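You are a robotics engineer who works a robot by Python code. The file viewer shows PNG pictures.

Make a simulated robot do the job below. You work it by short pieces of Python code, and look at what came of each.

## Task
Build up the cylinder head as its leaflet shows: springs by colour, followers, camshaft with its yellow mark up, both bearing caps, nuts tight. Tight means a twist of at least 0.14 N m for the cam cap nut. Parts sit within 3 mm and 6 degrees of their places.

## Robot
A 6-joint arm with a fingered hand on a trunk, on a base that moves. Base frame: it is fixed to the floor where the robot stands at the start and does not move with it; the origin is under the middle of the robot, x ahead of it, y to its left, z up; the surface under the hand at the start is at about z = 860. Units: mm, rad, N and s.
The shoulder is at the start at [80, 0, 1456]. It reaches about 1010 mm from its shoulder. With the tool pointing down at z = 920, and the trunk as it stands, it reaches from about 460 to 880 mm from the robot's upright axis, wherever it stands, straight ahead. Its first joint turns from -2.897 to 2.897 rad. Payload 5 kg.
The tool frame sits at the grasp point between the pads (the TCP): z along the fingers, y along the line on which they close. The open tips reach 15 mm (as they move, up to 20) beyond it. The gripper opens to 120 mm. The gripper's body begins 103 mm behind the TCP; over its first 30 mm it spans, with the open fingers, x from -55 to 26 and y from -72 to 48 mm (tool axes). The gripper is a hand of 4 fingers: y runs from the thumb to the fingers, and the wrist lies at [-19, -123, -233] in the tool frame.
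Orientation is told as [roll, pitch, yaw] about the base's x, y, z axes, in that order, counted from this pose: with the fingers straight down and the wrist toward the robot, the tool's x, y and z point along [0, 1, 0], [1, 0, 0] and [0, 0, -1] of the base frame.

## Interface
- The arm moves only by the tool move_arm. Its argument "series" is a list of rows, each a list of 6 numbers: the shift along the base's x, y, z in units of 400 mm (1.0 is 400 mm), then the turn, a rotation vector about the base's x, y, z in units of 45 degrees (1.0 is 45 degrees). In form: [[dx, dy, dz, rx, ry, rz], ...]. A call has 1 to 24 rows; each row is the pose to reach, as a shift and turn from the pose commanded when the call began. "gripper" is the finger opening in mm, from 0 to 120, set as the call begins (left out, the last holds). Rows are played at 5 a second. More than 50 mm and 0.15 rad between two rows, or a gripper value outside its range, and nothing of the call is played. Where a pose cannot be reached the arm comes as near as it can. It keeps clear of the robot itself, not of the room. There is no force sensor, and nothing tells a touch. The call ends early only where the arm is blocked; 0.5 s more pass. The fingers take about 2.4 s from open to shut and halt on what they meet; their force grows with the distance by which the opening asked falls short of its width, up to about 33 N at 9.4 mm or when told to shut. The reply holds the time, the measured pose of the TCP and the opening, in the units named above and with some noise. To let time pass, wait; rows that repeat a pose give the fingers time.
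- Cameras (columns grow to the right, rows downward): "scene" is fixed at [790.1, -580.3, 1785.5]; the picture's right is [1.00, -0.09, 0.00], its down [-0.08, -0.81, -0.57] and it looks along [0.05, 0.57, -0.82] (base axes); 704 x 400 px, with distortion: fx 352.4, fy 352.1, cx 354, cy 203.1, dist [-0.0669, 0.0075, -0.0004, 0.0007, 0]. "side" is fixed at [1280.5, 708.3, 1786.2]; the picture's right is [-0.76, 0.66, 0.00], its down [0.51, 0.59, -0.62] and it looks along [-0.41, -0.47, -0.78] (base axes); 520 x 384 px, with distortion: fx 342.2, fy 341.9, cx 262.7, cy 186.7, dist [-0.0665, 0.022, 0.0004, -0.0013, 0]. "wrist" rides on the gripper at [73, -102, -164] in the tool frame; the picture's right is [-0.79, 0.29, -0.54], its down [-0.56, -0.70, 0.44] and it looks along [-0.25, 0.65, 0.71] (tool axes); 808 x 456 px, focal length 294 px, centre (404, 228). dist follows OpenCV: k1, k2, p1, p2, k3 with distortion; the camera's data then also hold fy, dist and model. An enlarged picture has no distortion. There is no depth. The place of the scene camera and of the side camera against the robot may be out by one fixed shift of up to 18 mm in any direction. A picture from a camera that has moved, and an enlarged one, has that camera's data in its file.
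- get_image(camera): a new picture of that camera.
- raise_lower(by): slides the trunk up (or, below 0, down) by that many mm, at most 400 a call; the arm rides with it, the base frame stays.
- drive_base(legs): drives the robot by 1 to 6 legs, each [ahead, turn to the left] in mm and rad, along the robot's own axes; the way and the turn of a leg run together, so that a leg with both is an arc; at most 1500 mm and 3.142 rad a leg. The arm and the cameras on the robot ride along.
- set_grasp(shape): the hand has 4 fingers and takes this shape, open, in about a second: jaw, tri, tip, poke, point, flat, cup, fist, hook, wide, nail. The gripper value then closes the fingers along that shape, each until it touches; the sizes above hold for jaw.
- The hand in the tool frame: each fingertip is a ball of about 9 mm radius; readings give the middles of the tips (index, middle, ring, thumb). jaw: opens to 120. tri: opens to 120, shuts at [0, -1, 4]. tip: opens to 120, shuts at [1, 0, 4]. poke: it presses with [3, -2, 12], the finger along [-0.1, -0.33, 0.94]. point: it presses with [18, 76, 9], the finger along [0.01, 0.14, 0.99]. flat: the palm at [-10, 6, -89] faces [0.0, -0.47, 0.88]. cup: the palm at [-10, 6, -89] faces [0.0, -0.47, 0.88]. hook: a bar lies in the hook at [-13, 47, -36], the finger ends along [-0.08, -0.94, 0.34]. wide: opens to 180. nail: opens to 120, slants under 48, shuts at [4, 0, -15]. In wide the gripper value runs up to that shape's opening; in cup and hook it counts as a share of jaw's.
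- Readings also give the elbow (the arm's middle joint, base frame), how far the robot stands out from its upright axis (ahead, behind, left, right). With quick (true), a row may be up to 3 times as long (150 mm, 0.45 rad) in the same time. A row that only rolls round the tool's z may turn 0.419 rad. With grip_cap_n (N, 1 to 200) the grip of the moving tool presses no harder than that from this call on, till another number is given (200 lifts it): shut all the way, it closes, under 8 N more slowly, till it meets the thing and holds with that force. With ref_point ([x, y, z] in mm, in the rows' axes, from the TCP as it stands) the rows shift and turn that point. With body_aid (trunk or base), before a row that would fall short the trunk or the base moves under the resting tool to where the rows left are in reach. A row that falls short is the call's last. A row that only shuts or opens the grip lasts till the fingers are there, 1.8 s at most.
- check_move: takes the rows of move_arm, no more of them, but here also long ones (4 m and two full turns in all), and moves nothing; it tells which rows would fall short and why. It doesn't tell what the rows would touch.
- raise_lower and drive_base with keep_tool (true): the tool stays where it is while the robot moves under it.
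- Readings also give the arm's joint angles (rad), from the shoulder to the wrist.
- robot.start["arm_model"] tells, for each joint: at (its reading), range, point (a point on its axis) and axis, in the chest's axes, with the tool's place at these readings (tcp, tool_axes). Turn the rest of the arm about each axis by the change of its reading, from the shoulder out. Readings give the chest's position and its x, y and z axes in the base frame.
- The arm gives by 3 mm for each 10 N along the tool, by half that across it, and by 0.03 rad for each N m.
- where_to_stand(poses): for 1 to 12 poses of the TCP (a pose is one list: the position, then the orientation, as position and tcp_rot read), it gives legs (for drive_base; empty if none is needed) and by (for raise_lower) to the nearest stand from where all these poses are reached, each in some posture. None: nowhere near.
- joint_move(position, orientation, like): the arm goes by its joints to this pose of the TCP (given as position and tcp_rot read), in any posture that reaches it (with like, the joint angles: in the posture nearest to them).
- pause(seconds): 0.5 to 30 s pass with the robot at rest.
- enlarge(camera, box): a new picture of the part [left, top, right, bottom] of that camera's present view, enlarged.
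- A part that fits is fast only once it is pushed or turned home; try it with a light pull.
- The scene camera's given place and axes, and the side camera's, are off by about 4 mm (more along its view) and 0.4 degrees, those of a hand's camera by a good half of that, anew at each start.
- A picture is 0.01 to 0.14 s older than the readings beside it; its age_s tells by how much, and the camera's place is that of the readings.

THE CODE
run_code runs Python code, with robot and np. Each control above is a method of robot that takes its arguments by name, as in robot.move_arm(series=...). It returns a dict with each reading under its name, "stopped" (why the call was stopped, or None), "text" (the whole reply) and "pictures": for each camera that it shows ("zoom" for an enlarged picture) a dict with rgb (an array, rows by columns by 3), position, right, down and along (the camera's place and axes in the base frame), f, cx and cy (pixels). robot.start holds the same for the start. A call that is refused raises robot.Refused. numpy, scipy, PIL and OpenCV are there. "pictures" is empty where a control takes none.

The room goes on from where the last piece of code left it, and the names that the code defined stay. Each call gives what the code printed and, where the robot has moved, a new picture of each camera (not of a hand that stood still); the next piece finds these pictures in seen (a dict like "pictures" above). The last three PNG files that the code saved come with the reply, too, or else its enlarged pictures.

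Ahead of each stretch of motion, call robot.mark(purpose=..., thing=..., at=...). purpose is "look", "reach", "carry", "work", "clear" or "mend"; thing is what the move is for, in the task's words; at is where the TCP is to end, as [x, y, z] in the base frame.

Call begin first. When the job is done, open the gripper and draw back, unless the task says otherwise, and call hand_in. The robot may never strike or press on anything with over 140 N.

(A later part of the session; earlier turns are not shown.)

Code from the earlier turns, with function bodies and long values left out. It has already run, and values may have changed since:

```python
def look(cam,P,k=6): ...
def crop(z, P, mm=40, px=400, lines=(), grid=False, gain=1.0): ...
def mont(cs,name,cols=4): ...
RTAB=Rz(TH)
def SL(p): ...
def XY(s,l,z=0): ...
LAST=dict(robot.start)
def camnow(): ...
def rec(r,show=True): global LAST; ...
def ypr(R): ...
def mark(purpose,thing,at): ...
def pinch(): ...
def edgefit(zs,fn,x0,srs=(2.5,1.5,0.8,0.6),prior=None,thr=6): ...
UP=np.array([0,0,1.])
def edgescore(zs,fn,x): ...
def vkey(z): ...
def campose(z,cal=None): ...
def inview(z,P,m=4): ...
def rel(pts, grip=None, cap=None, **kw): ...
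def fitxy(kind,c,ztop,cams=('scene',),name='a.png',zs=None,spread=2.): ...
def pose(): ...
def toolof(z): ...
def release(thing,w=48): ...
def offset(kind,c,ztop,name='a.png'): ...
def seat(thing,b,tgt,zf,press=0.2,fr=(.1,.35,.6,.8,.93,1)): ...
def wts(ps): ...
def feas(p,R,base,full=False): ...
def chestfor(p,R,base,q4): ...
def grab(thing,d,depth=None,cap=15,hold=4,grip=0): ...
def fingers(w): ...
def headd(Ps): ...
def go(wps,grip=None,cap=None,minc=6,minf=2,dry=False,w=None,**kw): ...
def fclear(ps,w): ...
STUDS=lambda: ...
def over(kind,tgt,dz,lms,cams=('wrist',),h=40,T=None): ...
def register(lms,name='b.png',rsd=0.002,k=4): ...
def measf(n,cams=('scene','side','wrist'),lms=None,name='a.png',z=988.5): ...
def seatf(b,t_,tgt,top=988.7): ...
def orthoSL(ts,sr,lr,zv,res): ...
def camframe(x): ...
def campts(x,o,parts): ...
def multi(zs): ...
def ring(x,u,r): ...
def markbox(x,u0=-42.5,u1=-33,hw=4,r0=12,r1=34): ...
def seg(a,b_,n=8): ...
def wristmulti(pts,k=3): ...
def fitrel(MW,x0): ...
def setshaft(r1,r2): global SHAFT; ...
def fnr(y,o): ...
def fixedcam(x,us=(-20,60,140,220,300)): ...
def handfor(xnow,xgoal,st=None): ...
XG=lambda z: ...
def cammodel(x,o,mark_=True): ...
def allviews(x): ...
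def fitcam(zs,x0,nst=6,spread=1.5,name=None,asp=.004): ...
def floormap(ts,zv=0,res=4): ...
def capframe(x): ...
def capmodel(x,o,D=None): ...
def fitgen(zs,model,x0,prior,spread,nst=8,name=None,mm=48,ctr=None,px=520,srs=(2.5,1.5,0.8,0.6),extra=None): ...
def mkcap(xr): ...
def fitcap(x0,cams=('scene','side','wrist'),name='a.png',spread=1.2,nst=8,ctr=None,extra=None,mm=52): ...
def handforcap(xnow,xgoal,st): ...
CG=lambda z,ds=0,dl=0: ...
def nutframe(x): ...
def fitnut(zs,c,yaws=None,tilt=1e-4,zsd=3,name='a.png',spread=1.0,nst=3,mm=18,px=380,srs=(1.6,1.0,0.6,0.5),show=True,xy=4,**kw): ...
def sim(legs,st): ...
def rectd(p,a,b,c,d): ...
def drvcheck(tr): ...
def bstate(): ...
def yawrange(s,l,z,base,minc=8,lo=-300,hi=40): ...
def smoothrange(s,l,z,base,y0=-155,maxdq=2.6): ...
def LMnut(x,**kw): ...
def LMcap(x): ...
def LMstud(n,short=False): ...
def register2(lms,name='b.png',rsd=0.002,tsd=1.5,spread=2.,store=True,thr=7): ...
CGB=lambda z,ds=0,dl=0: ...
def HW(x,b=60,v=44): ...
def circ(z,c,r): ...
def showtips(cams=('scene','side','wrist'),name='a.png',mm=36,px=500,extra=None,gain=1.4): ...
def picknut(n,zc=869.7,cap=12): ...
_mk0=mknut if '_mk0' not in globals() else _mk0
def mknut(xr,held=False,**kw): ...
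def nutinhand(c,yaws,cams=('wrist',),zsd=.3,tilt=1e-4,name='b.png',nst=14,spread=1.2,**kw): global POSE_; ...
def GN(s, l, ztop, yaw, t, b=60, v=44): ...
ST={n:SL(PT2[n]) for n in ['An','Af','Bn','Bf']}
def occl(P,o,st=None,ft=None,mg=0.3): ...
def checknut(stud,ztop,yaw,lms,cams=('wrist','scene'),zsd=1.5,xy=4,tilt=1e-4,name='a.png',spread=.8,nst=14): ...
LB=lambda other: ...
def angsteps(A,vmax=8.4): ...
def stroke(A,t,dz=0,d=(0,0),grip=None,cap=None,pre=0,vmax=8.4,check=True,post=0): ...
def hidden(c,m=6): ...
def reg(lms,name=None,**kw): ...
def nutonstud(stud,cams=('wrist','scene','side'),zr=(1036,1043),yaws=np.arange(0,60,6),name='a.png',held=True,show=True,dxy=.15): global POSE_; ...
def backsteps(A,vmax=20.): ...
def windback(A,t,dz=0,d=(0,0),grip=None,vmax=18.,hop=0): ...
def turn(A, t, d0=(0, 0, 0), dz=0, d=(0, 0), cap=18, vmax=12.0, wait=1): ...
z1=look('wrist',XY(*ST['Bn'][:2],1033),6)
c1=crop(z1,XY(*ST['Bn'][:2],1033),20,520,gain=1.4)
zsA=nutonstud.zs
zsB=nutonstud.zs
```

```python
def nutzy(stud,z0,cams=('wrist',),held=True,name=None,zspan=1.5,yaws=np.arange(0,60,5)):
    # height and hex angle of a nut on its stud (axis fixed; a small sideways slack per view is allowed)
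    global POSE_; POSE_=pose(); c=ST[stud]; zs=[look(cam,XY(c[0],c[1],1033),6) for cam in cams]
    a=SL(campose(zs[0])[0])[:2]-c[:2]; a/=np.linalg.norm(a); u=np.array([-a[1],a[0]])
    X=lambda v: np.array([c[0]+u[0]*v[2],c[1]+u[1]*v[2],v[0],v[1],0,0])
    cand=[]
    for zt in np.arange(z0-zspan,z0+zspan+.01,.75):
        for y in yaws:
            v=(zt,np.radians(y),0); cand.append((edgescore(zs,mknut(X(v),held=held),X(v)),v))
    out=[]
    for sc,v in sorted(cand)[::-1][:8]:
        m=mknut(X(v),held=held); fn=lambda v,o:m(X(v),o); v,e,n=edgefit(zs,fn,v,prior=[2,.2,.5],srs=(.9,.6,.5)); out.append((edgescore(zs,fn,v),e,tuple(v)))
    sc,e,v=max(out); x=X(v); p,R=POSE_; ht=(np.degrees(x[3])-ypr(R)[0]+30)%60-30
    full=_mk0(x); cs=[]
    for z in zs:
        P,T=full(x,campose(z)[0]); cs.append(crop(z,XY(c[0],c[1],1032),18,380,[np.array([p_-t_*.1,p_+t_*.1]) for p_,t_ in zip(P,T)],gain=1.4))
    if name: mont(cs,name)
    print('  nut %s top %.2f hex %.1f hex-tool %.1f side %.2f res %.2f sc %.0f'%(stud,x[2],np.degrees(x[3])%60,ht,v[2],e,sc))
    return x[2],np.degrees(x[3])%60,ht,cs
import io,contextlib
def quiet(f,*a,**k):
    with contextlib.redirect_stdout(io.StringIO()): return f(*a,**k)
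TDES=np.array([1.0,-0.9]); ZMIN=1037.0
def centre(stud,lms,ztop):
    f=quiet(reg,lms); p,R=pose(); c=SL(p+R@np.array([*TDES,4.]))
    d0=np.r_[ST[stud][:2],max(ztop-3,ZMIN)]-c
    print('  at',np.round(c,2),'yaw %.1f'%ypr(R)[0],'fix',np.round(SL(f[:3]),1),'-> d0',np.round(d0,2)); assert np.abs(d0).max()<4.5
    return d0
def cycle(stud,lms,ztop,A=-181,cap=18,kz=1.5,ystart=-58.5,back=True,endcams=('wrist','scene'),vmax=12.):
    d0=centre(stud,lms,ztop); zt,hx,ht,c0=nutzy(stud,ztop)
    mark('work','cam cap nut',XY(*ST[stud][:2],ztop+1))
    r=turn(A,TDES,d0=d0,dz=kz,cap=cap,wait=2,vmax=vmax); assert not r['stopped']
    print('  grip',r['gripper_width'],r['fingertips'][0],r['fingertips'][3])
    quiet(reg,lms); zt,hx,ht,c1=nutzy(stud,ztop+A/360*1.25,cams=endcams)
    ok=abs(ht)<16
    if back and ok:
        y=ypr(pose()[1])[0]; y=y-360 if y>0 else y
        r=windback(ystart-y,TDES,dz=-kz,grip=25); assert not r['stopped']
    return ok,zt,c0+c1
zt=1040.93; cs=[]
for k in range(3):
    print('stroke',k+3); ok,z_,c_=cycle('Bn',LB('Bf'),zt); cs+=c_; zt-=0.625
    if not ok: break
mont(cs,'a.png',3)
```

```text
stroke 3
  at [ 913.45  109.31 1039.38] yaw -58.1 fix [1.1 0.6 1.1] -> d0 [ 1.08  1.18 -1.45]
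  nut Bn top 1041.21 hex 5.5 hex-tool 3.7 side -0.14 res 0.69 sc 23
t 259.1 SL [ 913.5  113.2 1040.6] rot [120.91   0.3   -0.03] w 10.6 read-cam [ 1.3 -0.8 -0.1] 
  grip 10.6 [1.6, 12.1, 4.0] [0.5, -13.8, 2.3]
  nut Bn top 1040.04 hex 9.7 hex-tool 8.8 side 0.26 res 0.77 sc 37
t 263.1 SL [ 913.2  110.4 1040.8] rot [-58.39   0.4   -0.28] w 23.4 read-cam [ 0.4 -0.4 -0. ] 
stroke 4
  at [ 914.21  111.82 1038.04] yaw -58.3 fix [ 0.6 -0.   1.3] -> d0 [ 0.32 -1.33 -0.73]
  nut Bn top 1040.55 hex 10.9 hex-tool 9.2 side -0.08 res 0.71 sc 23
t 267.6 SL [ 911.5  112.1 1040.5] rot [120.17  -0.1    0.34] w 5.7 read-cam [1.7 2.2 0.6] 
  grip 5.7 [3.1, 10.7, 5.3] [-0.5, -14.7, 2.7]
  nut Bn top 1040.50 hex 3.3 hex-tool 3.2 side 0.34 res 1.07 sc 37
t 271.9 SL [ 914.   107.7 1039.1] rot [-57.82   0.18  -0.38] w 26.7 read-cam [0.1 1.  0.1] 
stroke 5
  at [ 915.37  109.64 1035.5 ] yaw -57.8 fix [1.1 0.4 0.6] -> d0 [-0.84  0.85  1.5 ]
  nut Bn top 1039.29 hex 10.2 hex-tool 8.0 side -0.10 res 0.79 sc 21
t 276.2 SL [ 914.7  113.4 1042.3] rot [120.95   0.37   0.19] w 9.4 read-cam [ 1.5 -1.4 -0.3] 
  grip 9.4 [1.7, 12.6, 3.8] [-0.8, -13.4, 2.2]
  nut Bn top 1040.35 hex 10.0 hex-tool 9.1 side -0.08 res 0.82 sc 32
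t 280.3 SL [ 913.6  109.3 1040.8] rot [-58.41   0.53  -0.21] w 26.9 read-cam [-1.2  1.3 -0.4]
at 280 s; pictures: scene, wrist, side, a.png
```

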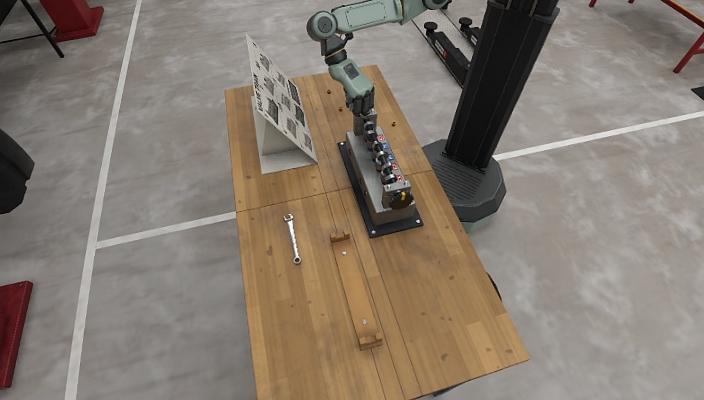

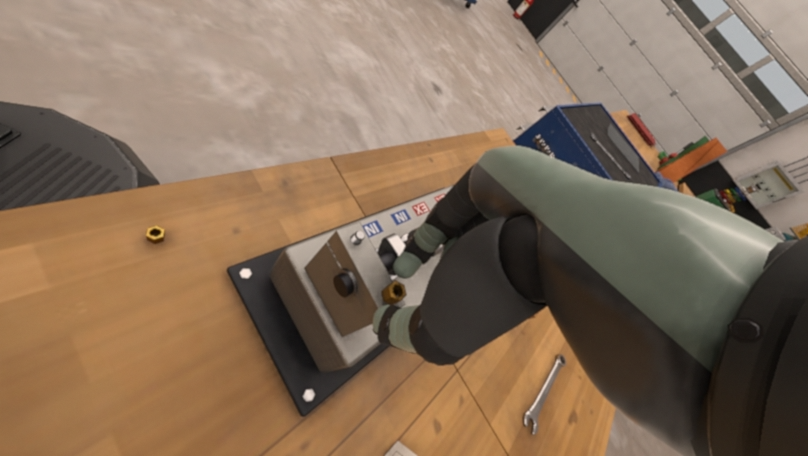

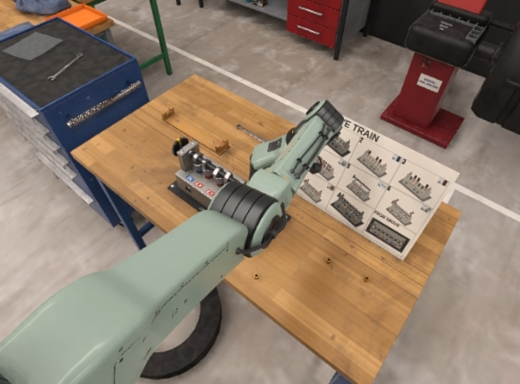

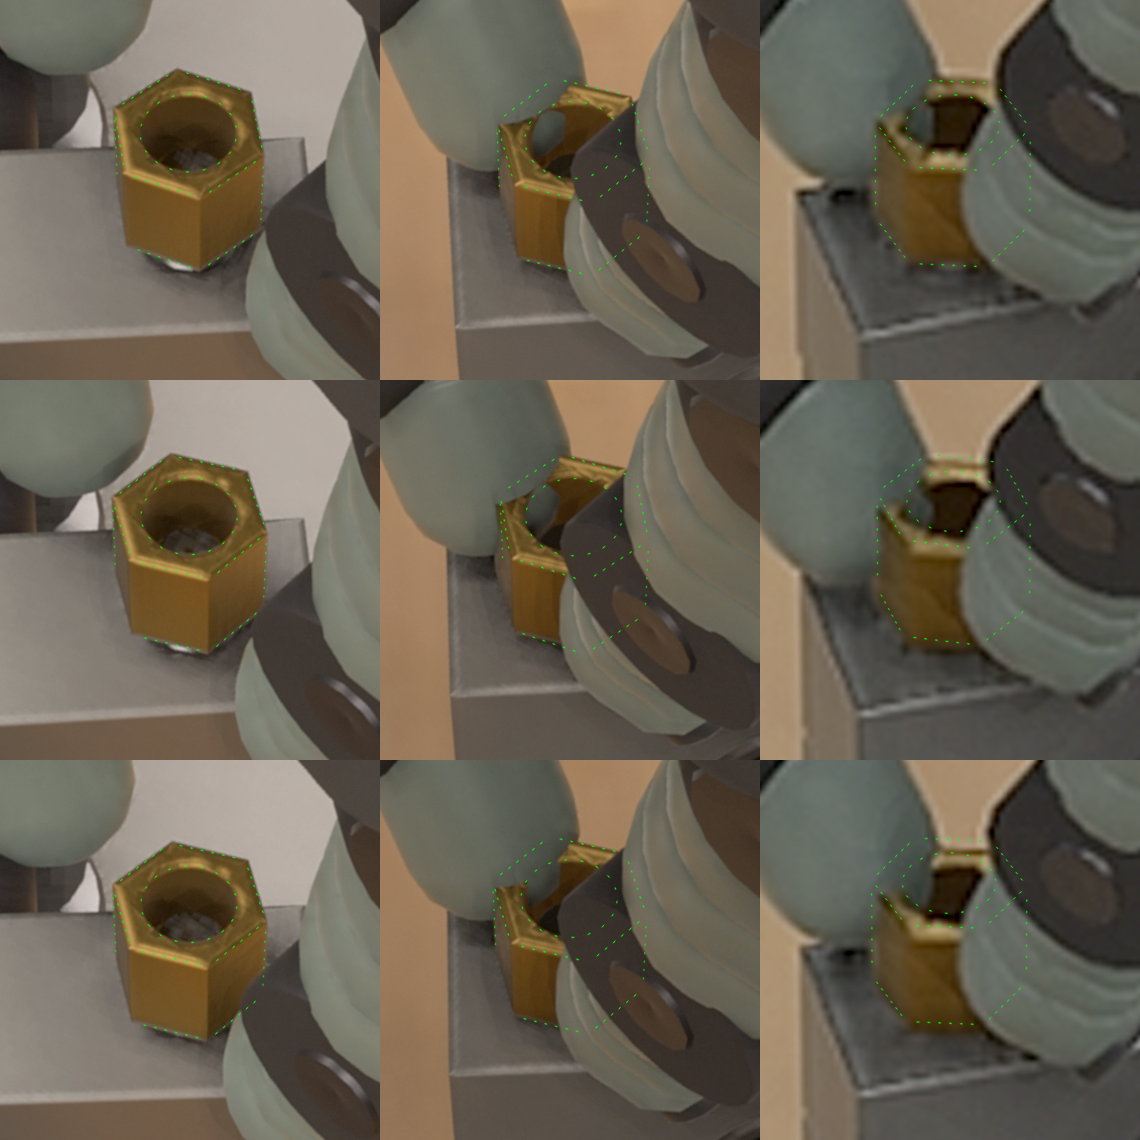

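```python
cs=[]
for k in range(2):
    print('stroke',k+6); ok,z_,c_=cycle('Bn',LB('Bf'),zt,A=-188); cs+=c_; zt-=0.625
    if not ok: break
quiet(reg,LB('Bf')); z_,hx,ht,c_=nutzy('Bn',zt); mont(cs+c_,'a.png',3)
```

```text
stroke 6
  at [ 914.47  110.85 1037.63] yaw -58.4 fix [0.6 0.1 0.9] -> d0 [ 0.06 -0.36 -0.63]
  nut Bn top 1038.69 hex 8.7 hex-tool 7.1 side -0.12 res 0.69 sc 19
t 285.9 SL [ 911.6  112.  1039.5] rot [113.36   0.23   0.27] w 9.9 read-cam [3.  1.4 0. ] 
  grip 9.9 [2.2, 10.5, 4.3] [-1.1, -14.5, 2.9]
  nut Bn top 1039.54 hex 10.1 hex-tool 16.8 side -0.11 res 1.16 sc 35
  nut Bn top 1039.61 hex 10.8 hex-tool 17.6 side -0.10 res 0.79 sc 17
at 286 s; pictures: scene, wrist, side, a.png
```

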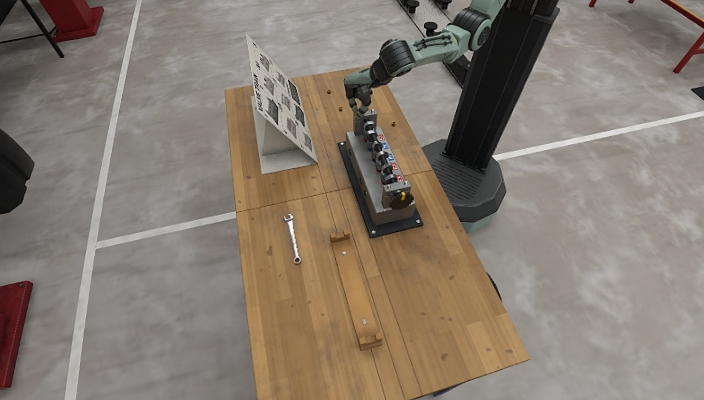

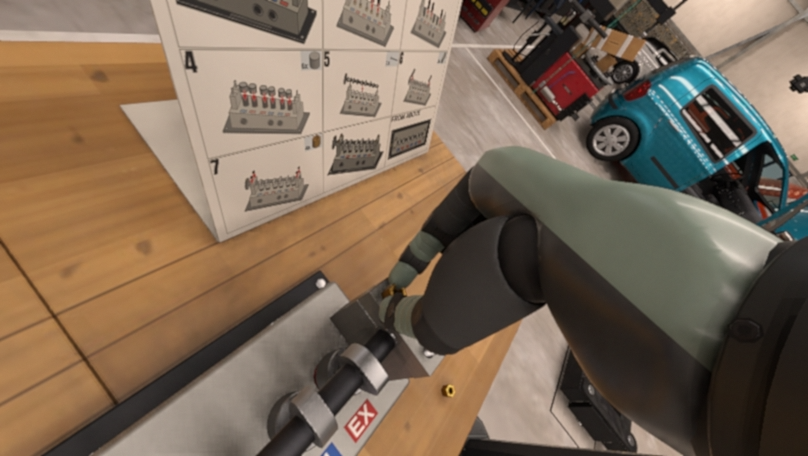

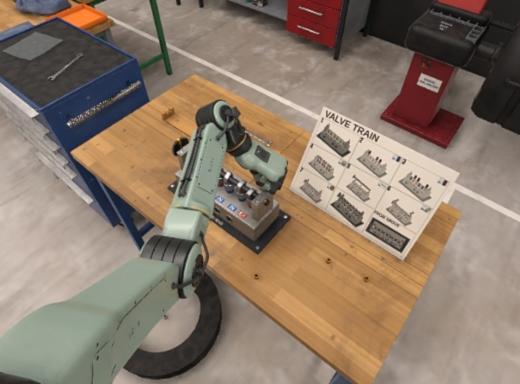

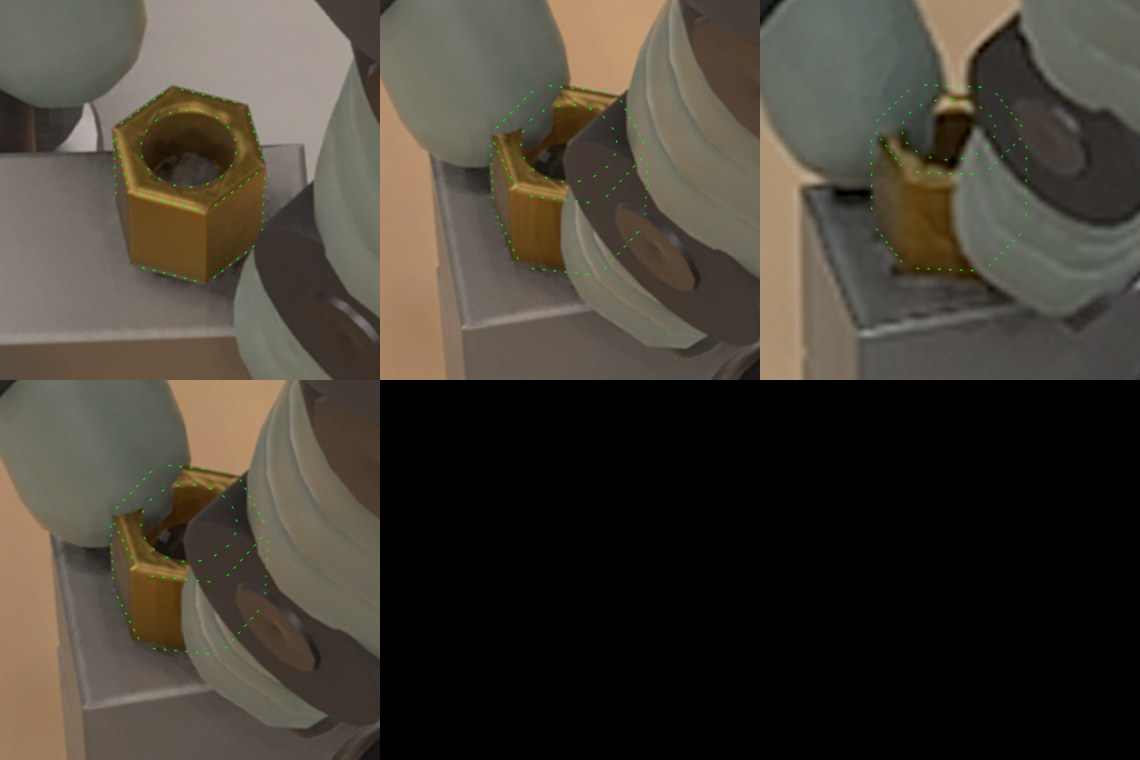

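```python
r=rel([(0,0,0)],grip=25)
reg(LB('Bf'),name='b.png')
z_,hx,ht,c1=nutzy('Bn',1038.2,cams=('scene',)); z_,hx,ht,c2=nutzy('Bn',1038.2,cams=('wrist',))
zsc=look('scene',XY(*ST['Bn'][:2],1030),6); zw=look('wrist',XY(*ST['Bn'][:2],1030),6)
mont(c1+c2+[crop(zsc,XY(*ST['Bn'][:2],1030),18,380,gain=1.6),crop(zw,XY(*ST['Bn'][:2],1030),18,380,gain=1.6)],'a.png',4)
```

```text
t 287.4 SL [ 911.7  111.6 1042.5] rot [113.52   0.45  -0.15] w 26.8 read-cam [ 1.9  1.1 -0.8] 
pinch [ 911.91  110.04 1038.5 ] [1.0, 21.3, 5.2] [0.1, -21.7, 2.8]
  lm [ 938.  111. 1015.] off [-0.61  1.27] sc 10.6 dist 234
  lm [1080.  201.  866.] off [-0.87  0.57] sc 29.9 dist 447
view fix SL [0.9  1.3  1.07] deg [-0.16  0.06 -0.13] res [0.09 0.08]
  nut Bn top 1038.48 hex 8.9 hex-tool 15.5 side 0.06 res 0.70 sc 28
  nut Bn top 1039.67 hex 3.5 hex-tool 10.1 side -0.50 res 0.74 sc 21
at 287 s; pictures: scene, wrist, side, b.png, a.png
```

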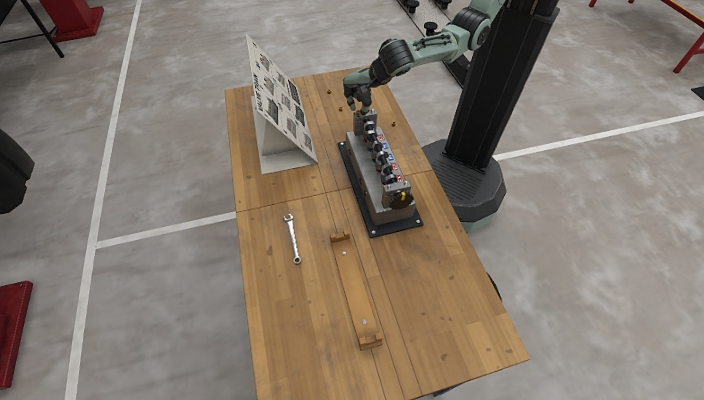

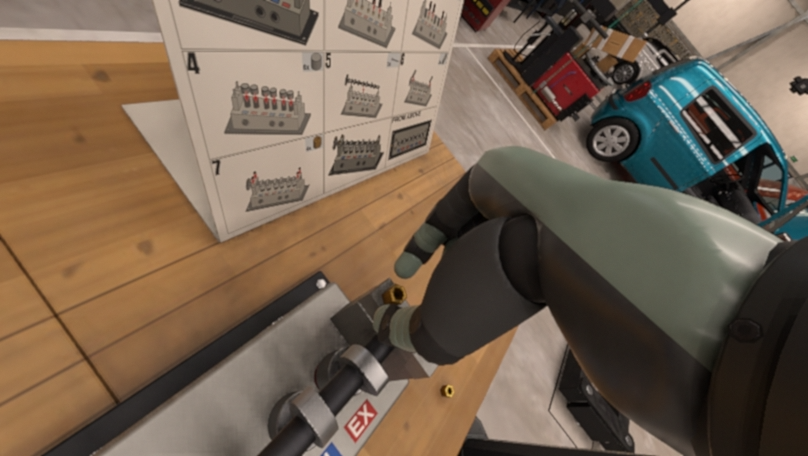

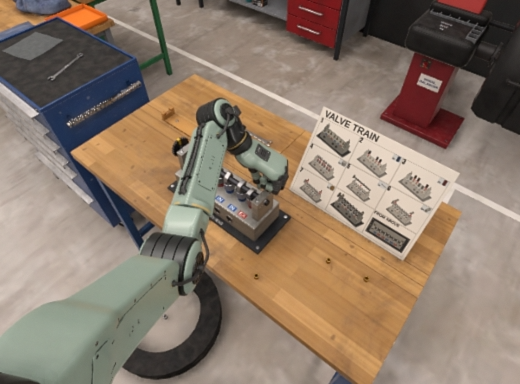

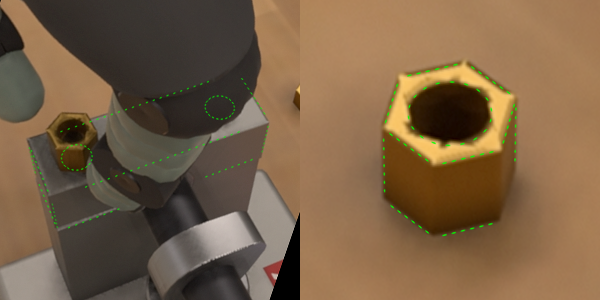

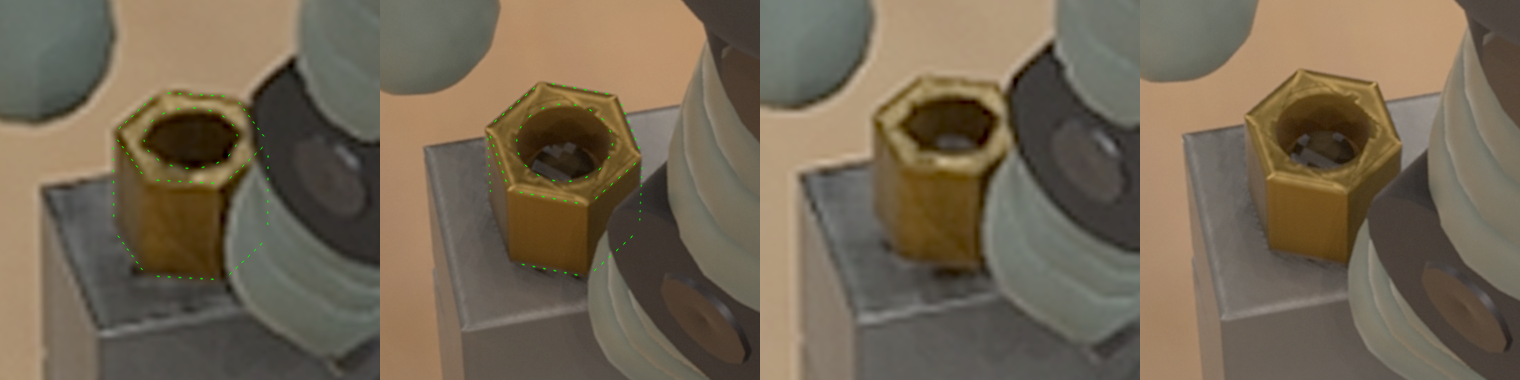

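```python
def yawnow():
    y=ypr(pose()[1])[0]; return y-360 if y>20 else y
def cycle(stud,lms,ztop,A=-181,cap=18,kz=1.5,ystart=-58.5,back=True,vmax=12.):
    d0=centre(stud,lms,ztop); zt,hx,ht,c0=nutzy(stud,ztop)
    mark('work','cam cap nut',XY(*ST[stud][:2],ztop+1))
    r=turn(A,TDES,d0=d0,dz=kz,cap=cap,wait=2,vmax=vmax); assert not r['stopped']
    print('  grip',r['gripper_width'],r['fingertips'][0],r['fingertips'][3])
    P=XY(*ST[stud][:2],1032); c1=[crop(look(cam,P,6),P,18,380,gain=1.4) for cam in ('wrist','scene')]
    if back:
        r=windback(ystart-yawnow(),TDES,dz=-kz,grip=25); assert not r['stopped']
    return zt,c0+c1
r=windback(-58.5-yawnow(),TDES,dz=-1.5)
zt=1038.3; cs=[]
for k in range(2):
    print('stroke',k+7); z_,c_=cycle('Bn',LB('Bf'),zt,A=-188,cap=26); cs+=c_; zt-=0.63
quiet(reg,LB('Bf')); z_,hx,ht,c_=nutzy('Bn',zt); mont(cs+c_,'a.png',3)
```

```text
t 290.6 SL [ 913.6  108.1 1040.9] rot [-58.36   0.19  -0.21] w 26.8 read-cam [-0.8  0.3 -0.2] 
stroke 7
  at [ 914.16  109.88 1037.07] yaw -58.4 fix [0.3 0.3 0.2] -> d0 [ 0.37  0.62 -0.07]
  nut Bn top 1038.17 hex 3.2 hex-tool 1.6 side 0.02 res 0.66 sc 19
t 295.8 SL [ 913.5  112.1 1039.4] rot [113.48   0.15   0.19] w 8.2 read-cam [1.5 1.  1. ] 
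  grip 8.2 [2.9, 10.9, 5.5] [0.3, -14.4, 2.9]
t 300.2 SL [ 913.5  109.1 1040.3] rot [-58.01   0.28  -0.11] w 27.1 read-cam [-0.1  0.9  1.1] 
stroke 8
  at [ 914.43  110.64 1036.97] yaw -57.9 fix [ 0.5 -0.   0.8] -> d0 [ 0.1  -0.15  0.03]
  nut Bn top 1038.14 hex 0.4 hex-tool -1.6 side -0.25 res 0.53 sc 21
t 305.7 SL [ 913.5  113.3 1040.9] rot [113.45   0.25  -0.  ] w 5.6 read-cam [ 1.1 -1.1  0.1] 
  grip 5.6 [2.2, 10.9, 5.3] [-0.3, -14.2, 3.3]
t 310.2 SL [ 913.3  110.  1040.4] rot [-58.24   0.37  -0.1 ] w 28.8 read-cam [ 0.3  1.6 -1.1] 
  nut Bn top 1037.56 hex 59.2 hex-tool -2.6 side -0.23 res 0.43 sc 23
at 310 s; pictures: scene, wrist, side, a.png
```

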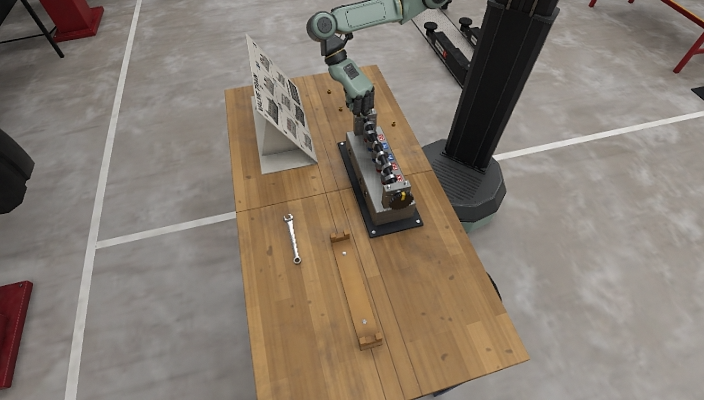

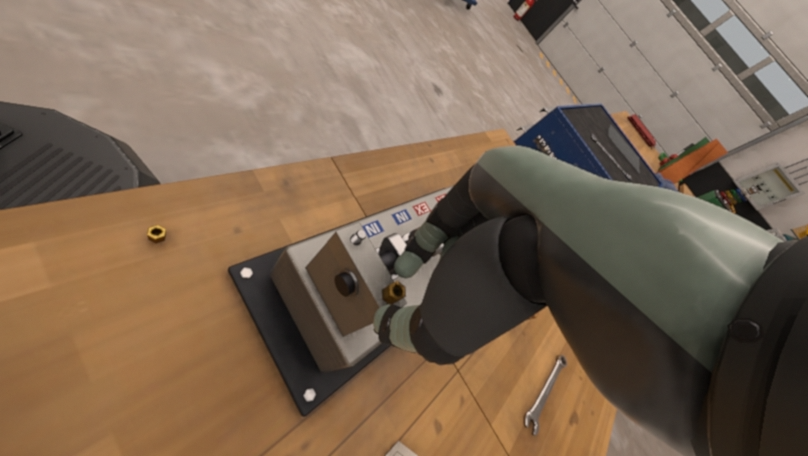

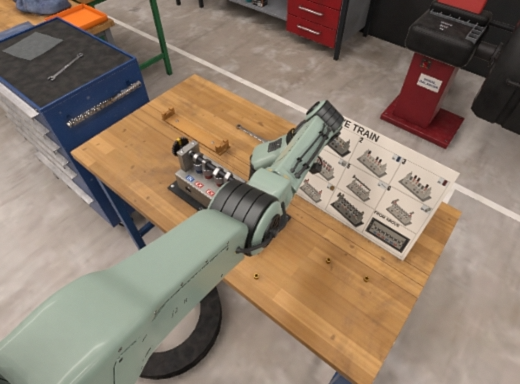

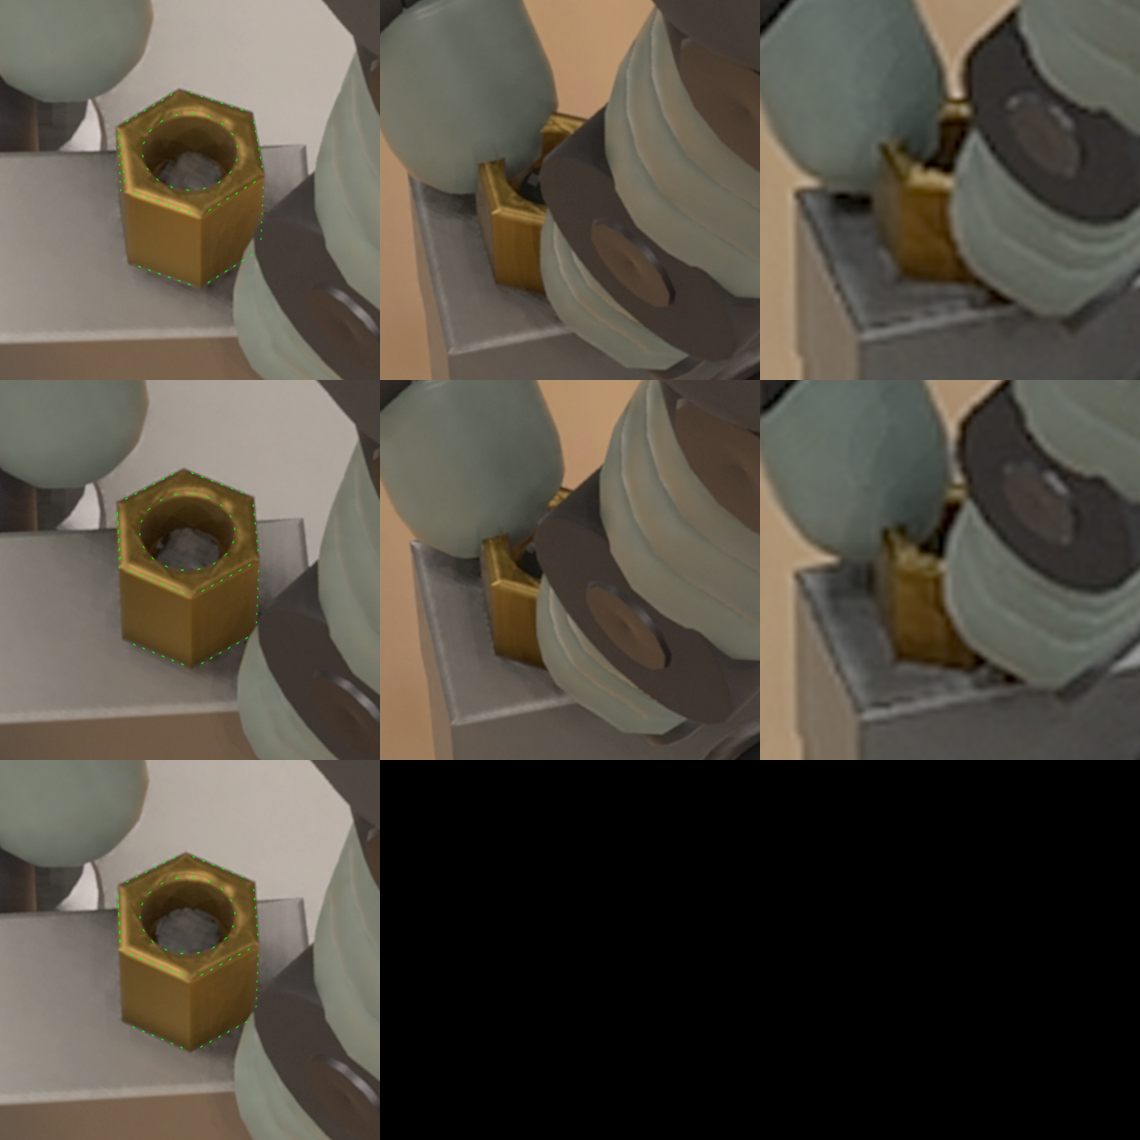

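```python
def hexnow(stud,ztop,name=None):
    # hex angle from the hand camera alone, with a free shift in the picture
    global POSE_; POSE_=pose(); c=np.r_[ST[stud][:2],ztop]; z=look('wrist',XY(*c)-[0,0,5],6); o=campose(z)[0]
    a=XY(*c)-o; a/=np.linalg.norm(a); r=np.cross(a,UP); r/=np.linalg.norm(r); d=np.cross(a,r)
    X=lambda v: np.r_[SL(XY(*c)+v[1]*r+v[2]*d),v[0],0,0]; cand=[]
    for y in np.arange(0,60,6):
        for u in np.arange(-3,3.1,.75):
            m=mknut(X((np.radians(y),u,0)),held=True)
            for w in np.arange(-3,3.1,.75):
                v=(np.radians(y),u,w); cand.append((edgescore([z],m,X(v)),v))
    out=[]
    for sc,v in sorted(cand)[::-1][:25]:
        m=mknut(X(v),held=True); fn=lambda v,o:m(X(v),o); v,e,n=edgefit([z],fn,v,prior=[.2,1,1],srs=(.8,.5,.4)); out.append((edgescore([z],mknut(X(v),held=True),X(v)),e,tuple(v)))
    sc,e,v=max(out); x=X(v); p,R=POSE_; ht=(np.degrees(x[3])-ypr(R)[0]+30)%60-30
    P,T=_mk0(x)(x,o); cc=crop(z,XY(*x[:3])-[0,0,5],16,380,[np.array([p_-t_*.1,p_+t_*.1]) for p_,t_ in zip(P,T)],gain=1.4)
    print('  hex %.1f hex-tool %.1f'%(np.degrees(x[3])%60,ht),'tool %.1f'%yawnow(),'top in tool',np.round(R.T@(XY(*x[:3])-p),1),'sc %.1f'%sc,[round(np.degrees(o_[2][0])%60) for o_ in sorted(out)[::-1][:5]],'| w',LAST['gripper_width'],LAST['fingertips'][0],LAST['fingertips'][3])
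    if name: mont([cc],name)
    return np.degrees(x[3])%60,ht,cc
ZMIN=1035.8
d0=centre('Bn',LB('Bf'),1037.3)
mark('work','cam cap nut',XY(*ST['Bn'][:2],1040))
r=turn(-90,TDES,d0=d0,dz=1.0,cap=200,wait=3,vmax=9)
h,ht,c1=hexnow('Bn',1037); P=XY(*ST['Bn'][:2],1032)
mont([c1]+[crop(look(cam,P,6),P,22,380,gain=1.4) for cam in ('scene','side')],'a.png')
```

```text
at [ 914.51  111.17 1036.94] yaw -58.1 fix [ 0.9 -0.4  0.7] -> d0 [ 0.02 -0.68 -1.14]
t 313.9 SL [ 907.3  110.8 1045.5] rot [-148.59   -0.18   -0.36] w 5.2 read-cam [-0.2  0.3  0.1] 
  hex 24.7 hex-tool -6.7 tool -148.6 top in tool [ 3.8 -5.7  8.2] sc 29.6 [25, 25, 24, 23, 22] | w 5.2 [1.8, 11.2, 4.2] [-6.8, -1.7, 0.4]
at 314 s; pictures: scene, wrist, side, a.png
```

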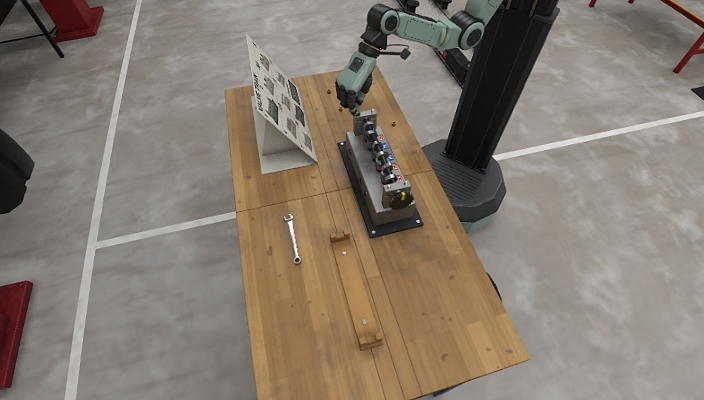

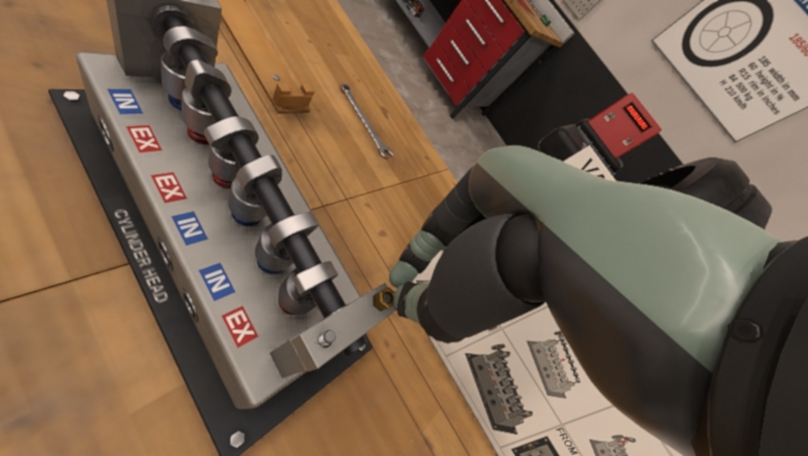

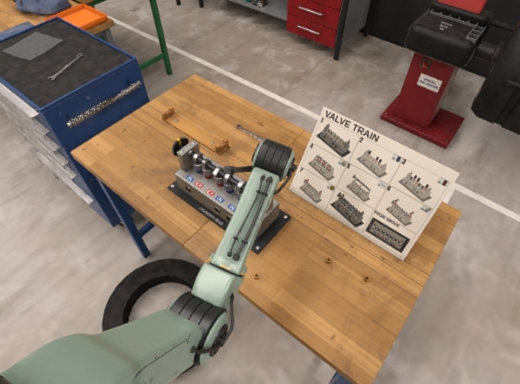

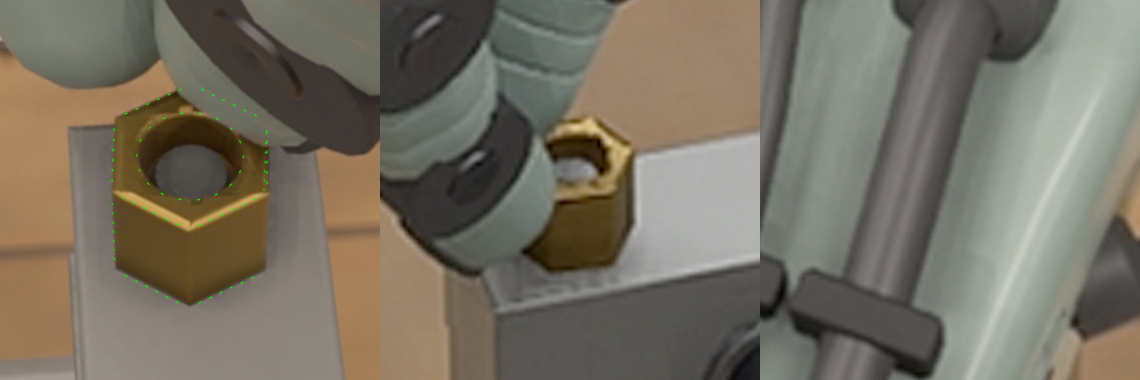

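```python
mark('mend','cam cap nut',XY(*ST['Bn'][:2],1040))
r=rel([(0,0,0)],grip=27)
reg(LB('Bf'),name='b.png'); print(pinch())
z_,hx,ht,c1=nutzy('Bn',1037,cams=('wrist',)); z_,hx,ht,c2=nutzy('Bn',1037,cams=('scene',))
h,ht,c3=hexnow('Bn',1037); mont(c1+c2+[c3],'a.png')
showtips(cams=('scene','wrist'),name='c.png');
```

```text
t 315.1 SL [ 911.3  110.  1040.3] rot [-148.14    0.28   -0.25] w 26.6 read-cam [ 0.9 -0.8 -0.2] 
pinch [ 912.82  110.38 1036.32] [0.7, 21.8, 5.1] [1.6, -25.1, 4.0]
  lm [ 938.  111. 1015.] off [ 0.53 -0.42] sc 19.3 dist 214
  lm [ 963.  111. 1030.] off [ 0.29 -0.25] sc 25.1 dist 190
view fix SL [-0.06 -0.27 -0.64] deg [-0.03 -0.02  0.04] res [0.12 0.12]
[ 912.81735731  109.94992494 1035.6249856 ]
  nut Bn top 1036.14 hex 23.0 hex-tool -8.9 side -0.07 res 0.49 sc 25
  nut Bn top 1036.92 hex 23.7 hex-tool -8.1 side 0.21 res 0.52 sc 30
  hex 23.5 hex-tool -8.4 tool -148.1 top in tool [ 1.2 -3.5  2.9] sc 25.8 [24, 23, 23, 23, 23] | w 26.6 [0.7, 21.8, 5.1] [1.6, -25.1, 4.0]
at 315 s; pictures: scene, wrist, side, b.png, a.png, c.png
```

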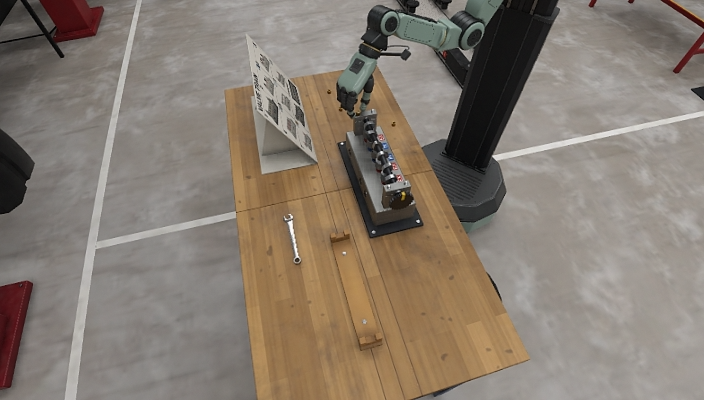

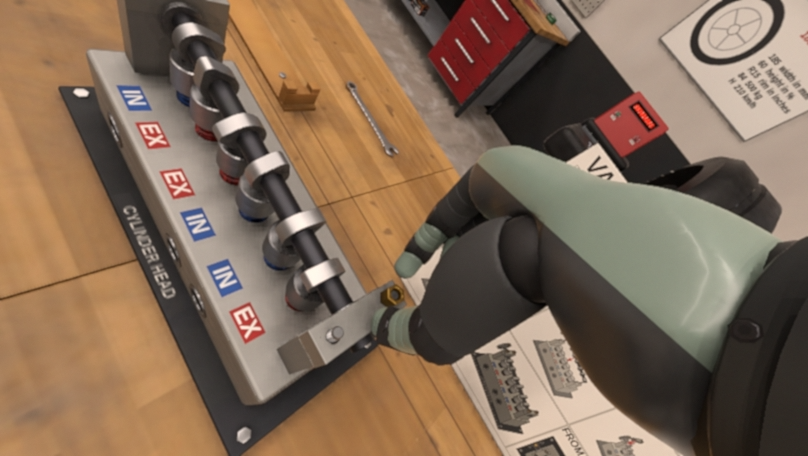

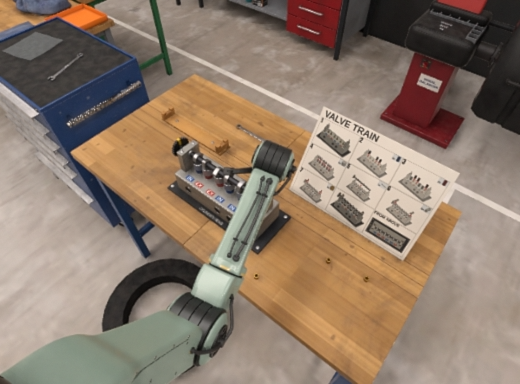

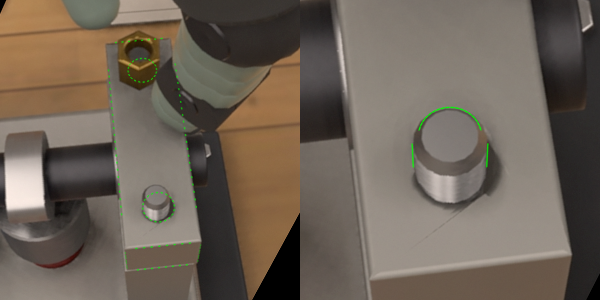

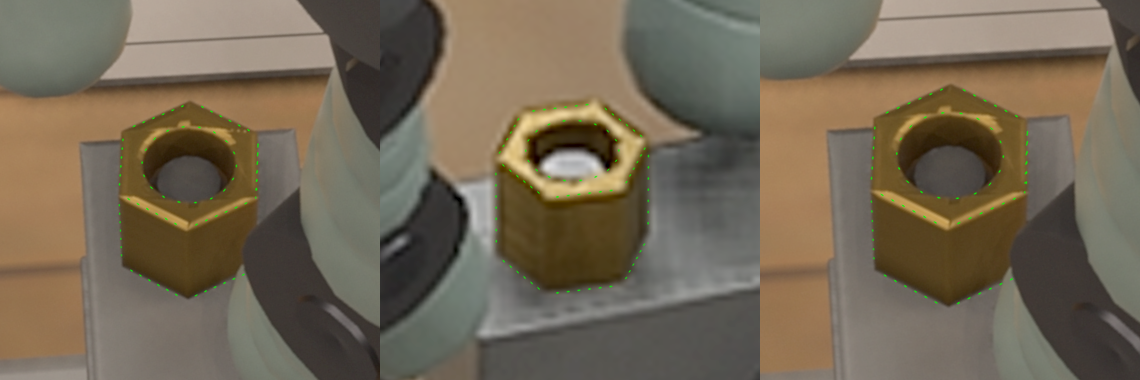

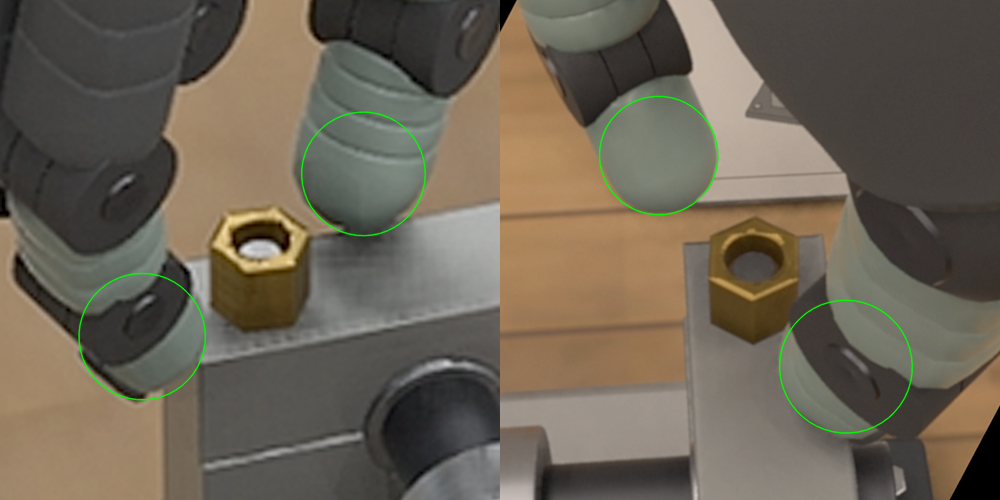

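```python
p,R=pose(); c=SL(p+R@np.array([*TDES,4.])); d=ST['Bn'][:2]-c[:2]; print(c,d)
mark('work','cam cap nut',XY(*ST['Bn'][:2],1038))
r=windback(-92-yawnow(),TDES,dz=-1.0,d=d,hop=1.5,vmax=14)
reg(LB('Bf')); p,R=pose(); c=SL(p+R@np.array([*TDES,4.])); print(c,ST['Bn'])
h,ht,c3=hexnow('Bn',1037)
showtips(cams=('scene','wrist'),name='c.png');
```

```text
[ 912.57212051  109.20841617 1035.62012077] [1.95796428 1.2864961 ]
t 316.8 SL [ 913.9  109.7 1039.5] rot [-91.97   0.6   -0.28] w 26.6 read-cam [ 0.   1.3 -0.7] 
  lm [ 938.  111. 1015.] off [ 1.27 -0.66] sc 17.4 dist 219
  lm [ 963.  111. 1030.] off [1.21 0.06] sc 23.8 dist 202
  lm [1080.  201.  866.] off [0.6  1.71] sc 22.0 dist 350
view fix SL [ 1.14 -0.12  0.74] deg [ 0.09 -0.08  0.03] res [0.23 0.26 0.03]
[ 916.30754314  110.67583917 1035.98392626] [ 914.53008479  110.49491227 1034.50637487]
  hex 24.8 hex-tool -3.3 tool -91.9 top in tool [-0.7 -0.6  2.9] sc 22.6 [25, 25, 25, 25, 26] | w 26.6 [0.7, 21.8, 5.1] [0.9, -24.1, 4.4]
at 317 s; pictures: scene, wrist, side, c.png
```

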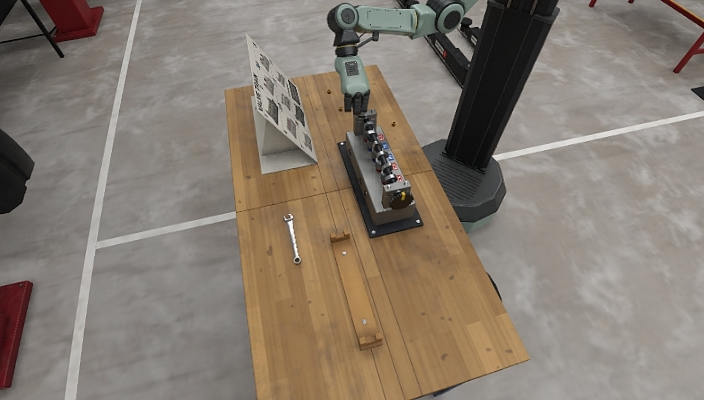

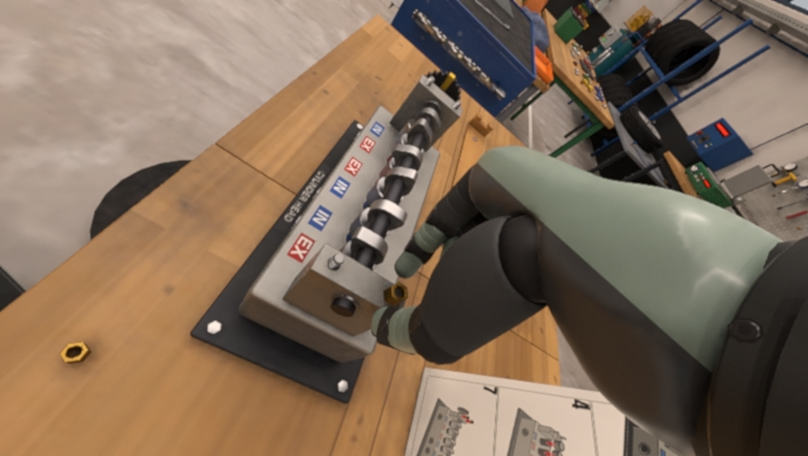

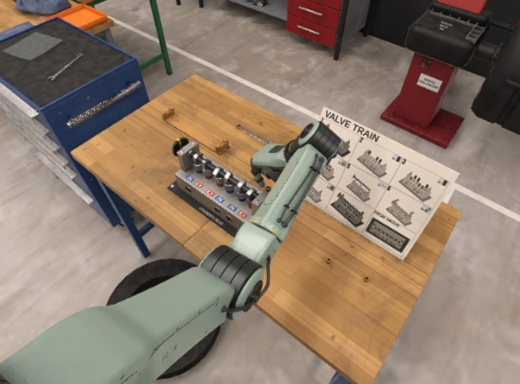

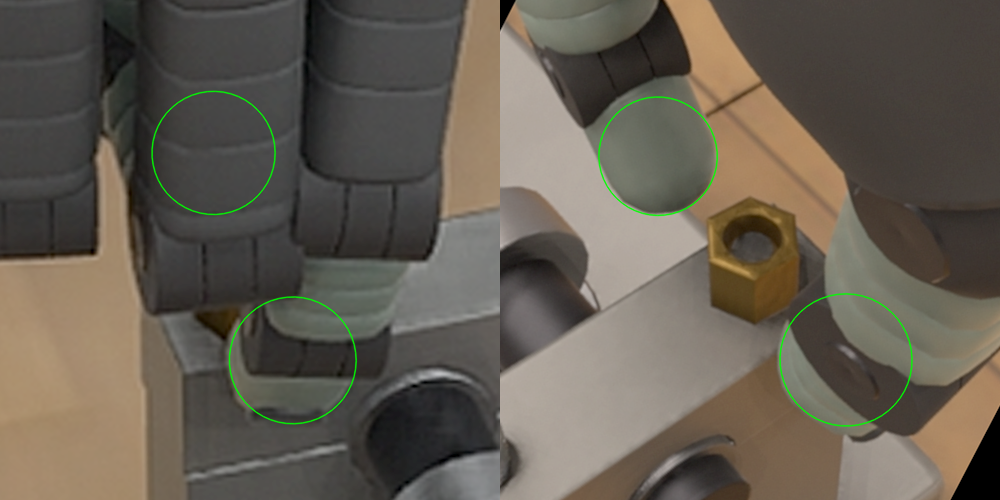

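```python
d=np.r_[ST['Bn'][:2],1033.8]-c; print(d)
r=rel([tuple(d)]*5,grip=0,cap=26)
def snap(stud,lms,ztop=1036.9):
    f=quiet(reg,lms); p,R=pose(); c=SL(p+R@np.array([*TDES,4.])); print('  centre-stud',np.round(c-np.r_[ST[stud][:2],ztop],2),'ypr',np.round(ypr(R),2))
    h,ht,cc=hexnow(stud,ztop); P=XY(*ST[stud][:2],1034)
    return dict(h=h,ht=ht,cs=[cc,crop(look('wrist',P,4),P,26,380,gain=1.4),crop(look('scene',P,6),P,26,380,gain=1.4)],full=camnow(),ypr=ypr(R),c=c)
s0=snap('Bn',LB('Bf')); mont(s0['cs'],'a.png')
```

```text
[-1.77745836 -0.18092689 -2.18392626]
t 318.3 SL [ 911.7  109.4 1037.5] rot [-92.16   0.46  -0.2 ] w 7.0 read-cam [ 0.   1.8 -1.1] 
pinch [ 912.25  110.88 1033.55] [3.0, 11.5, 5.0] [0.8, -14.1, 3.7]
  centre-stud [-0.14  0.12 -3.57] ypr [-92.1    0.57  -0.16]
  hex 20.9 hex-tool -7.0 tool -92.1 top in tool [ 1.3 -0.7  0.4] sc 21.6 [21, 27, 21, 21, 25] | w 7.0 [3.0, 11.5, 5.0] [0.8, -14.1, 3.7]
at 318 s; pictures: scene, wrist, side, a.png
```

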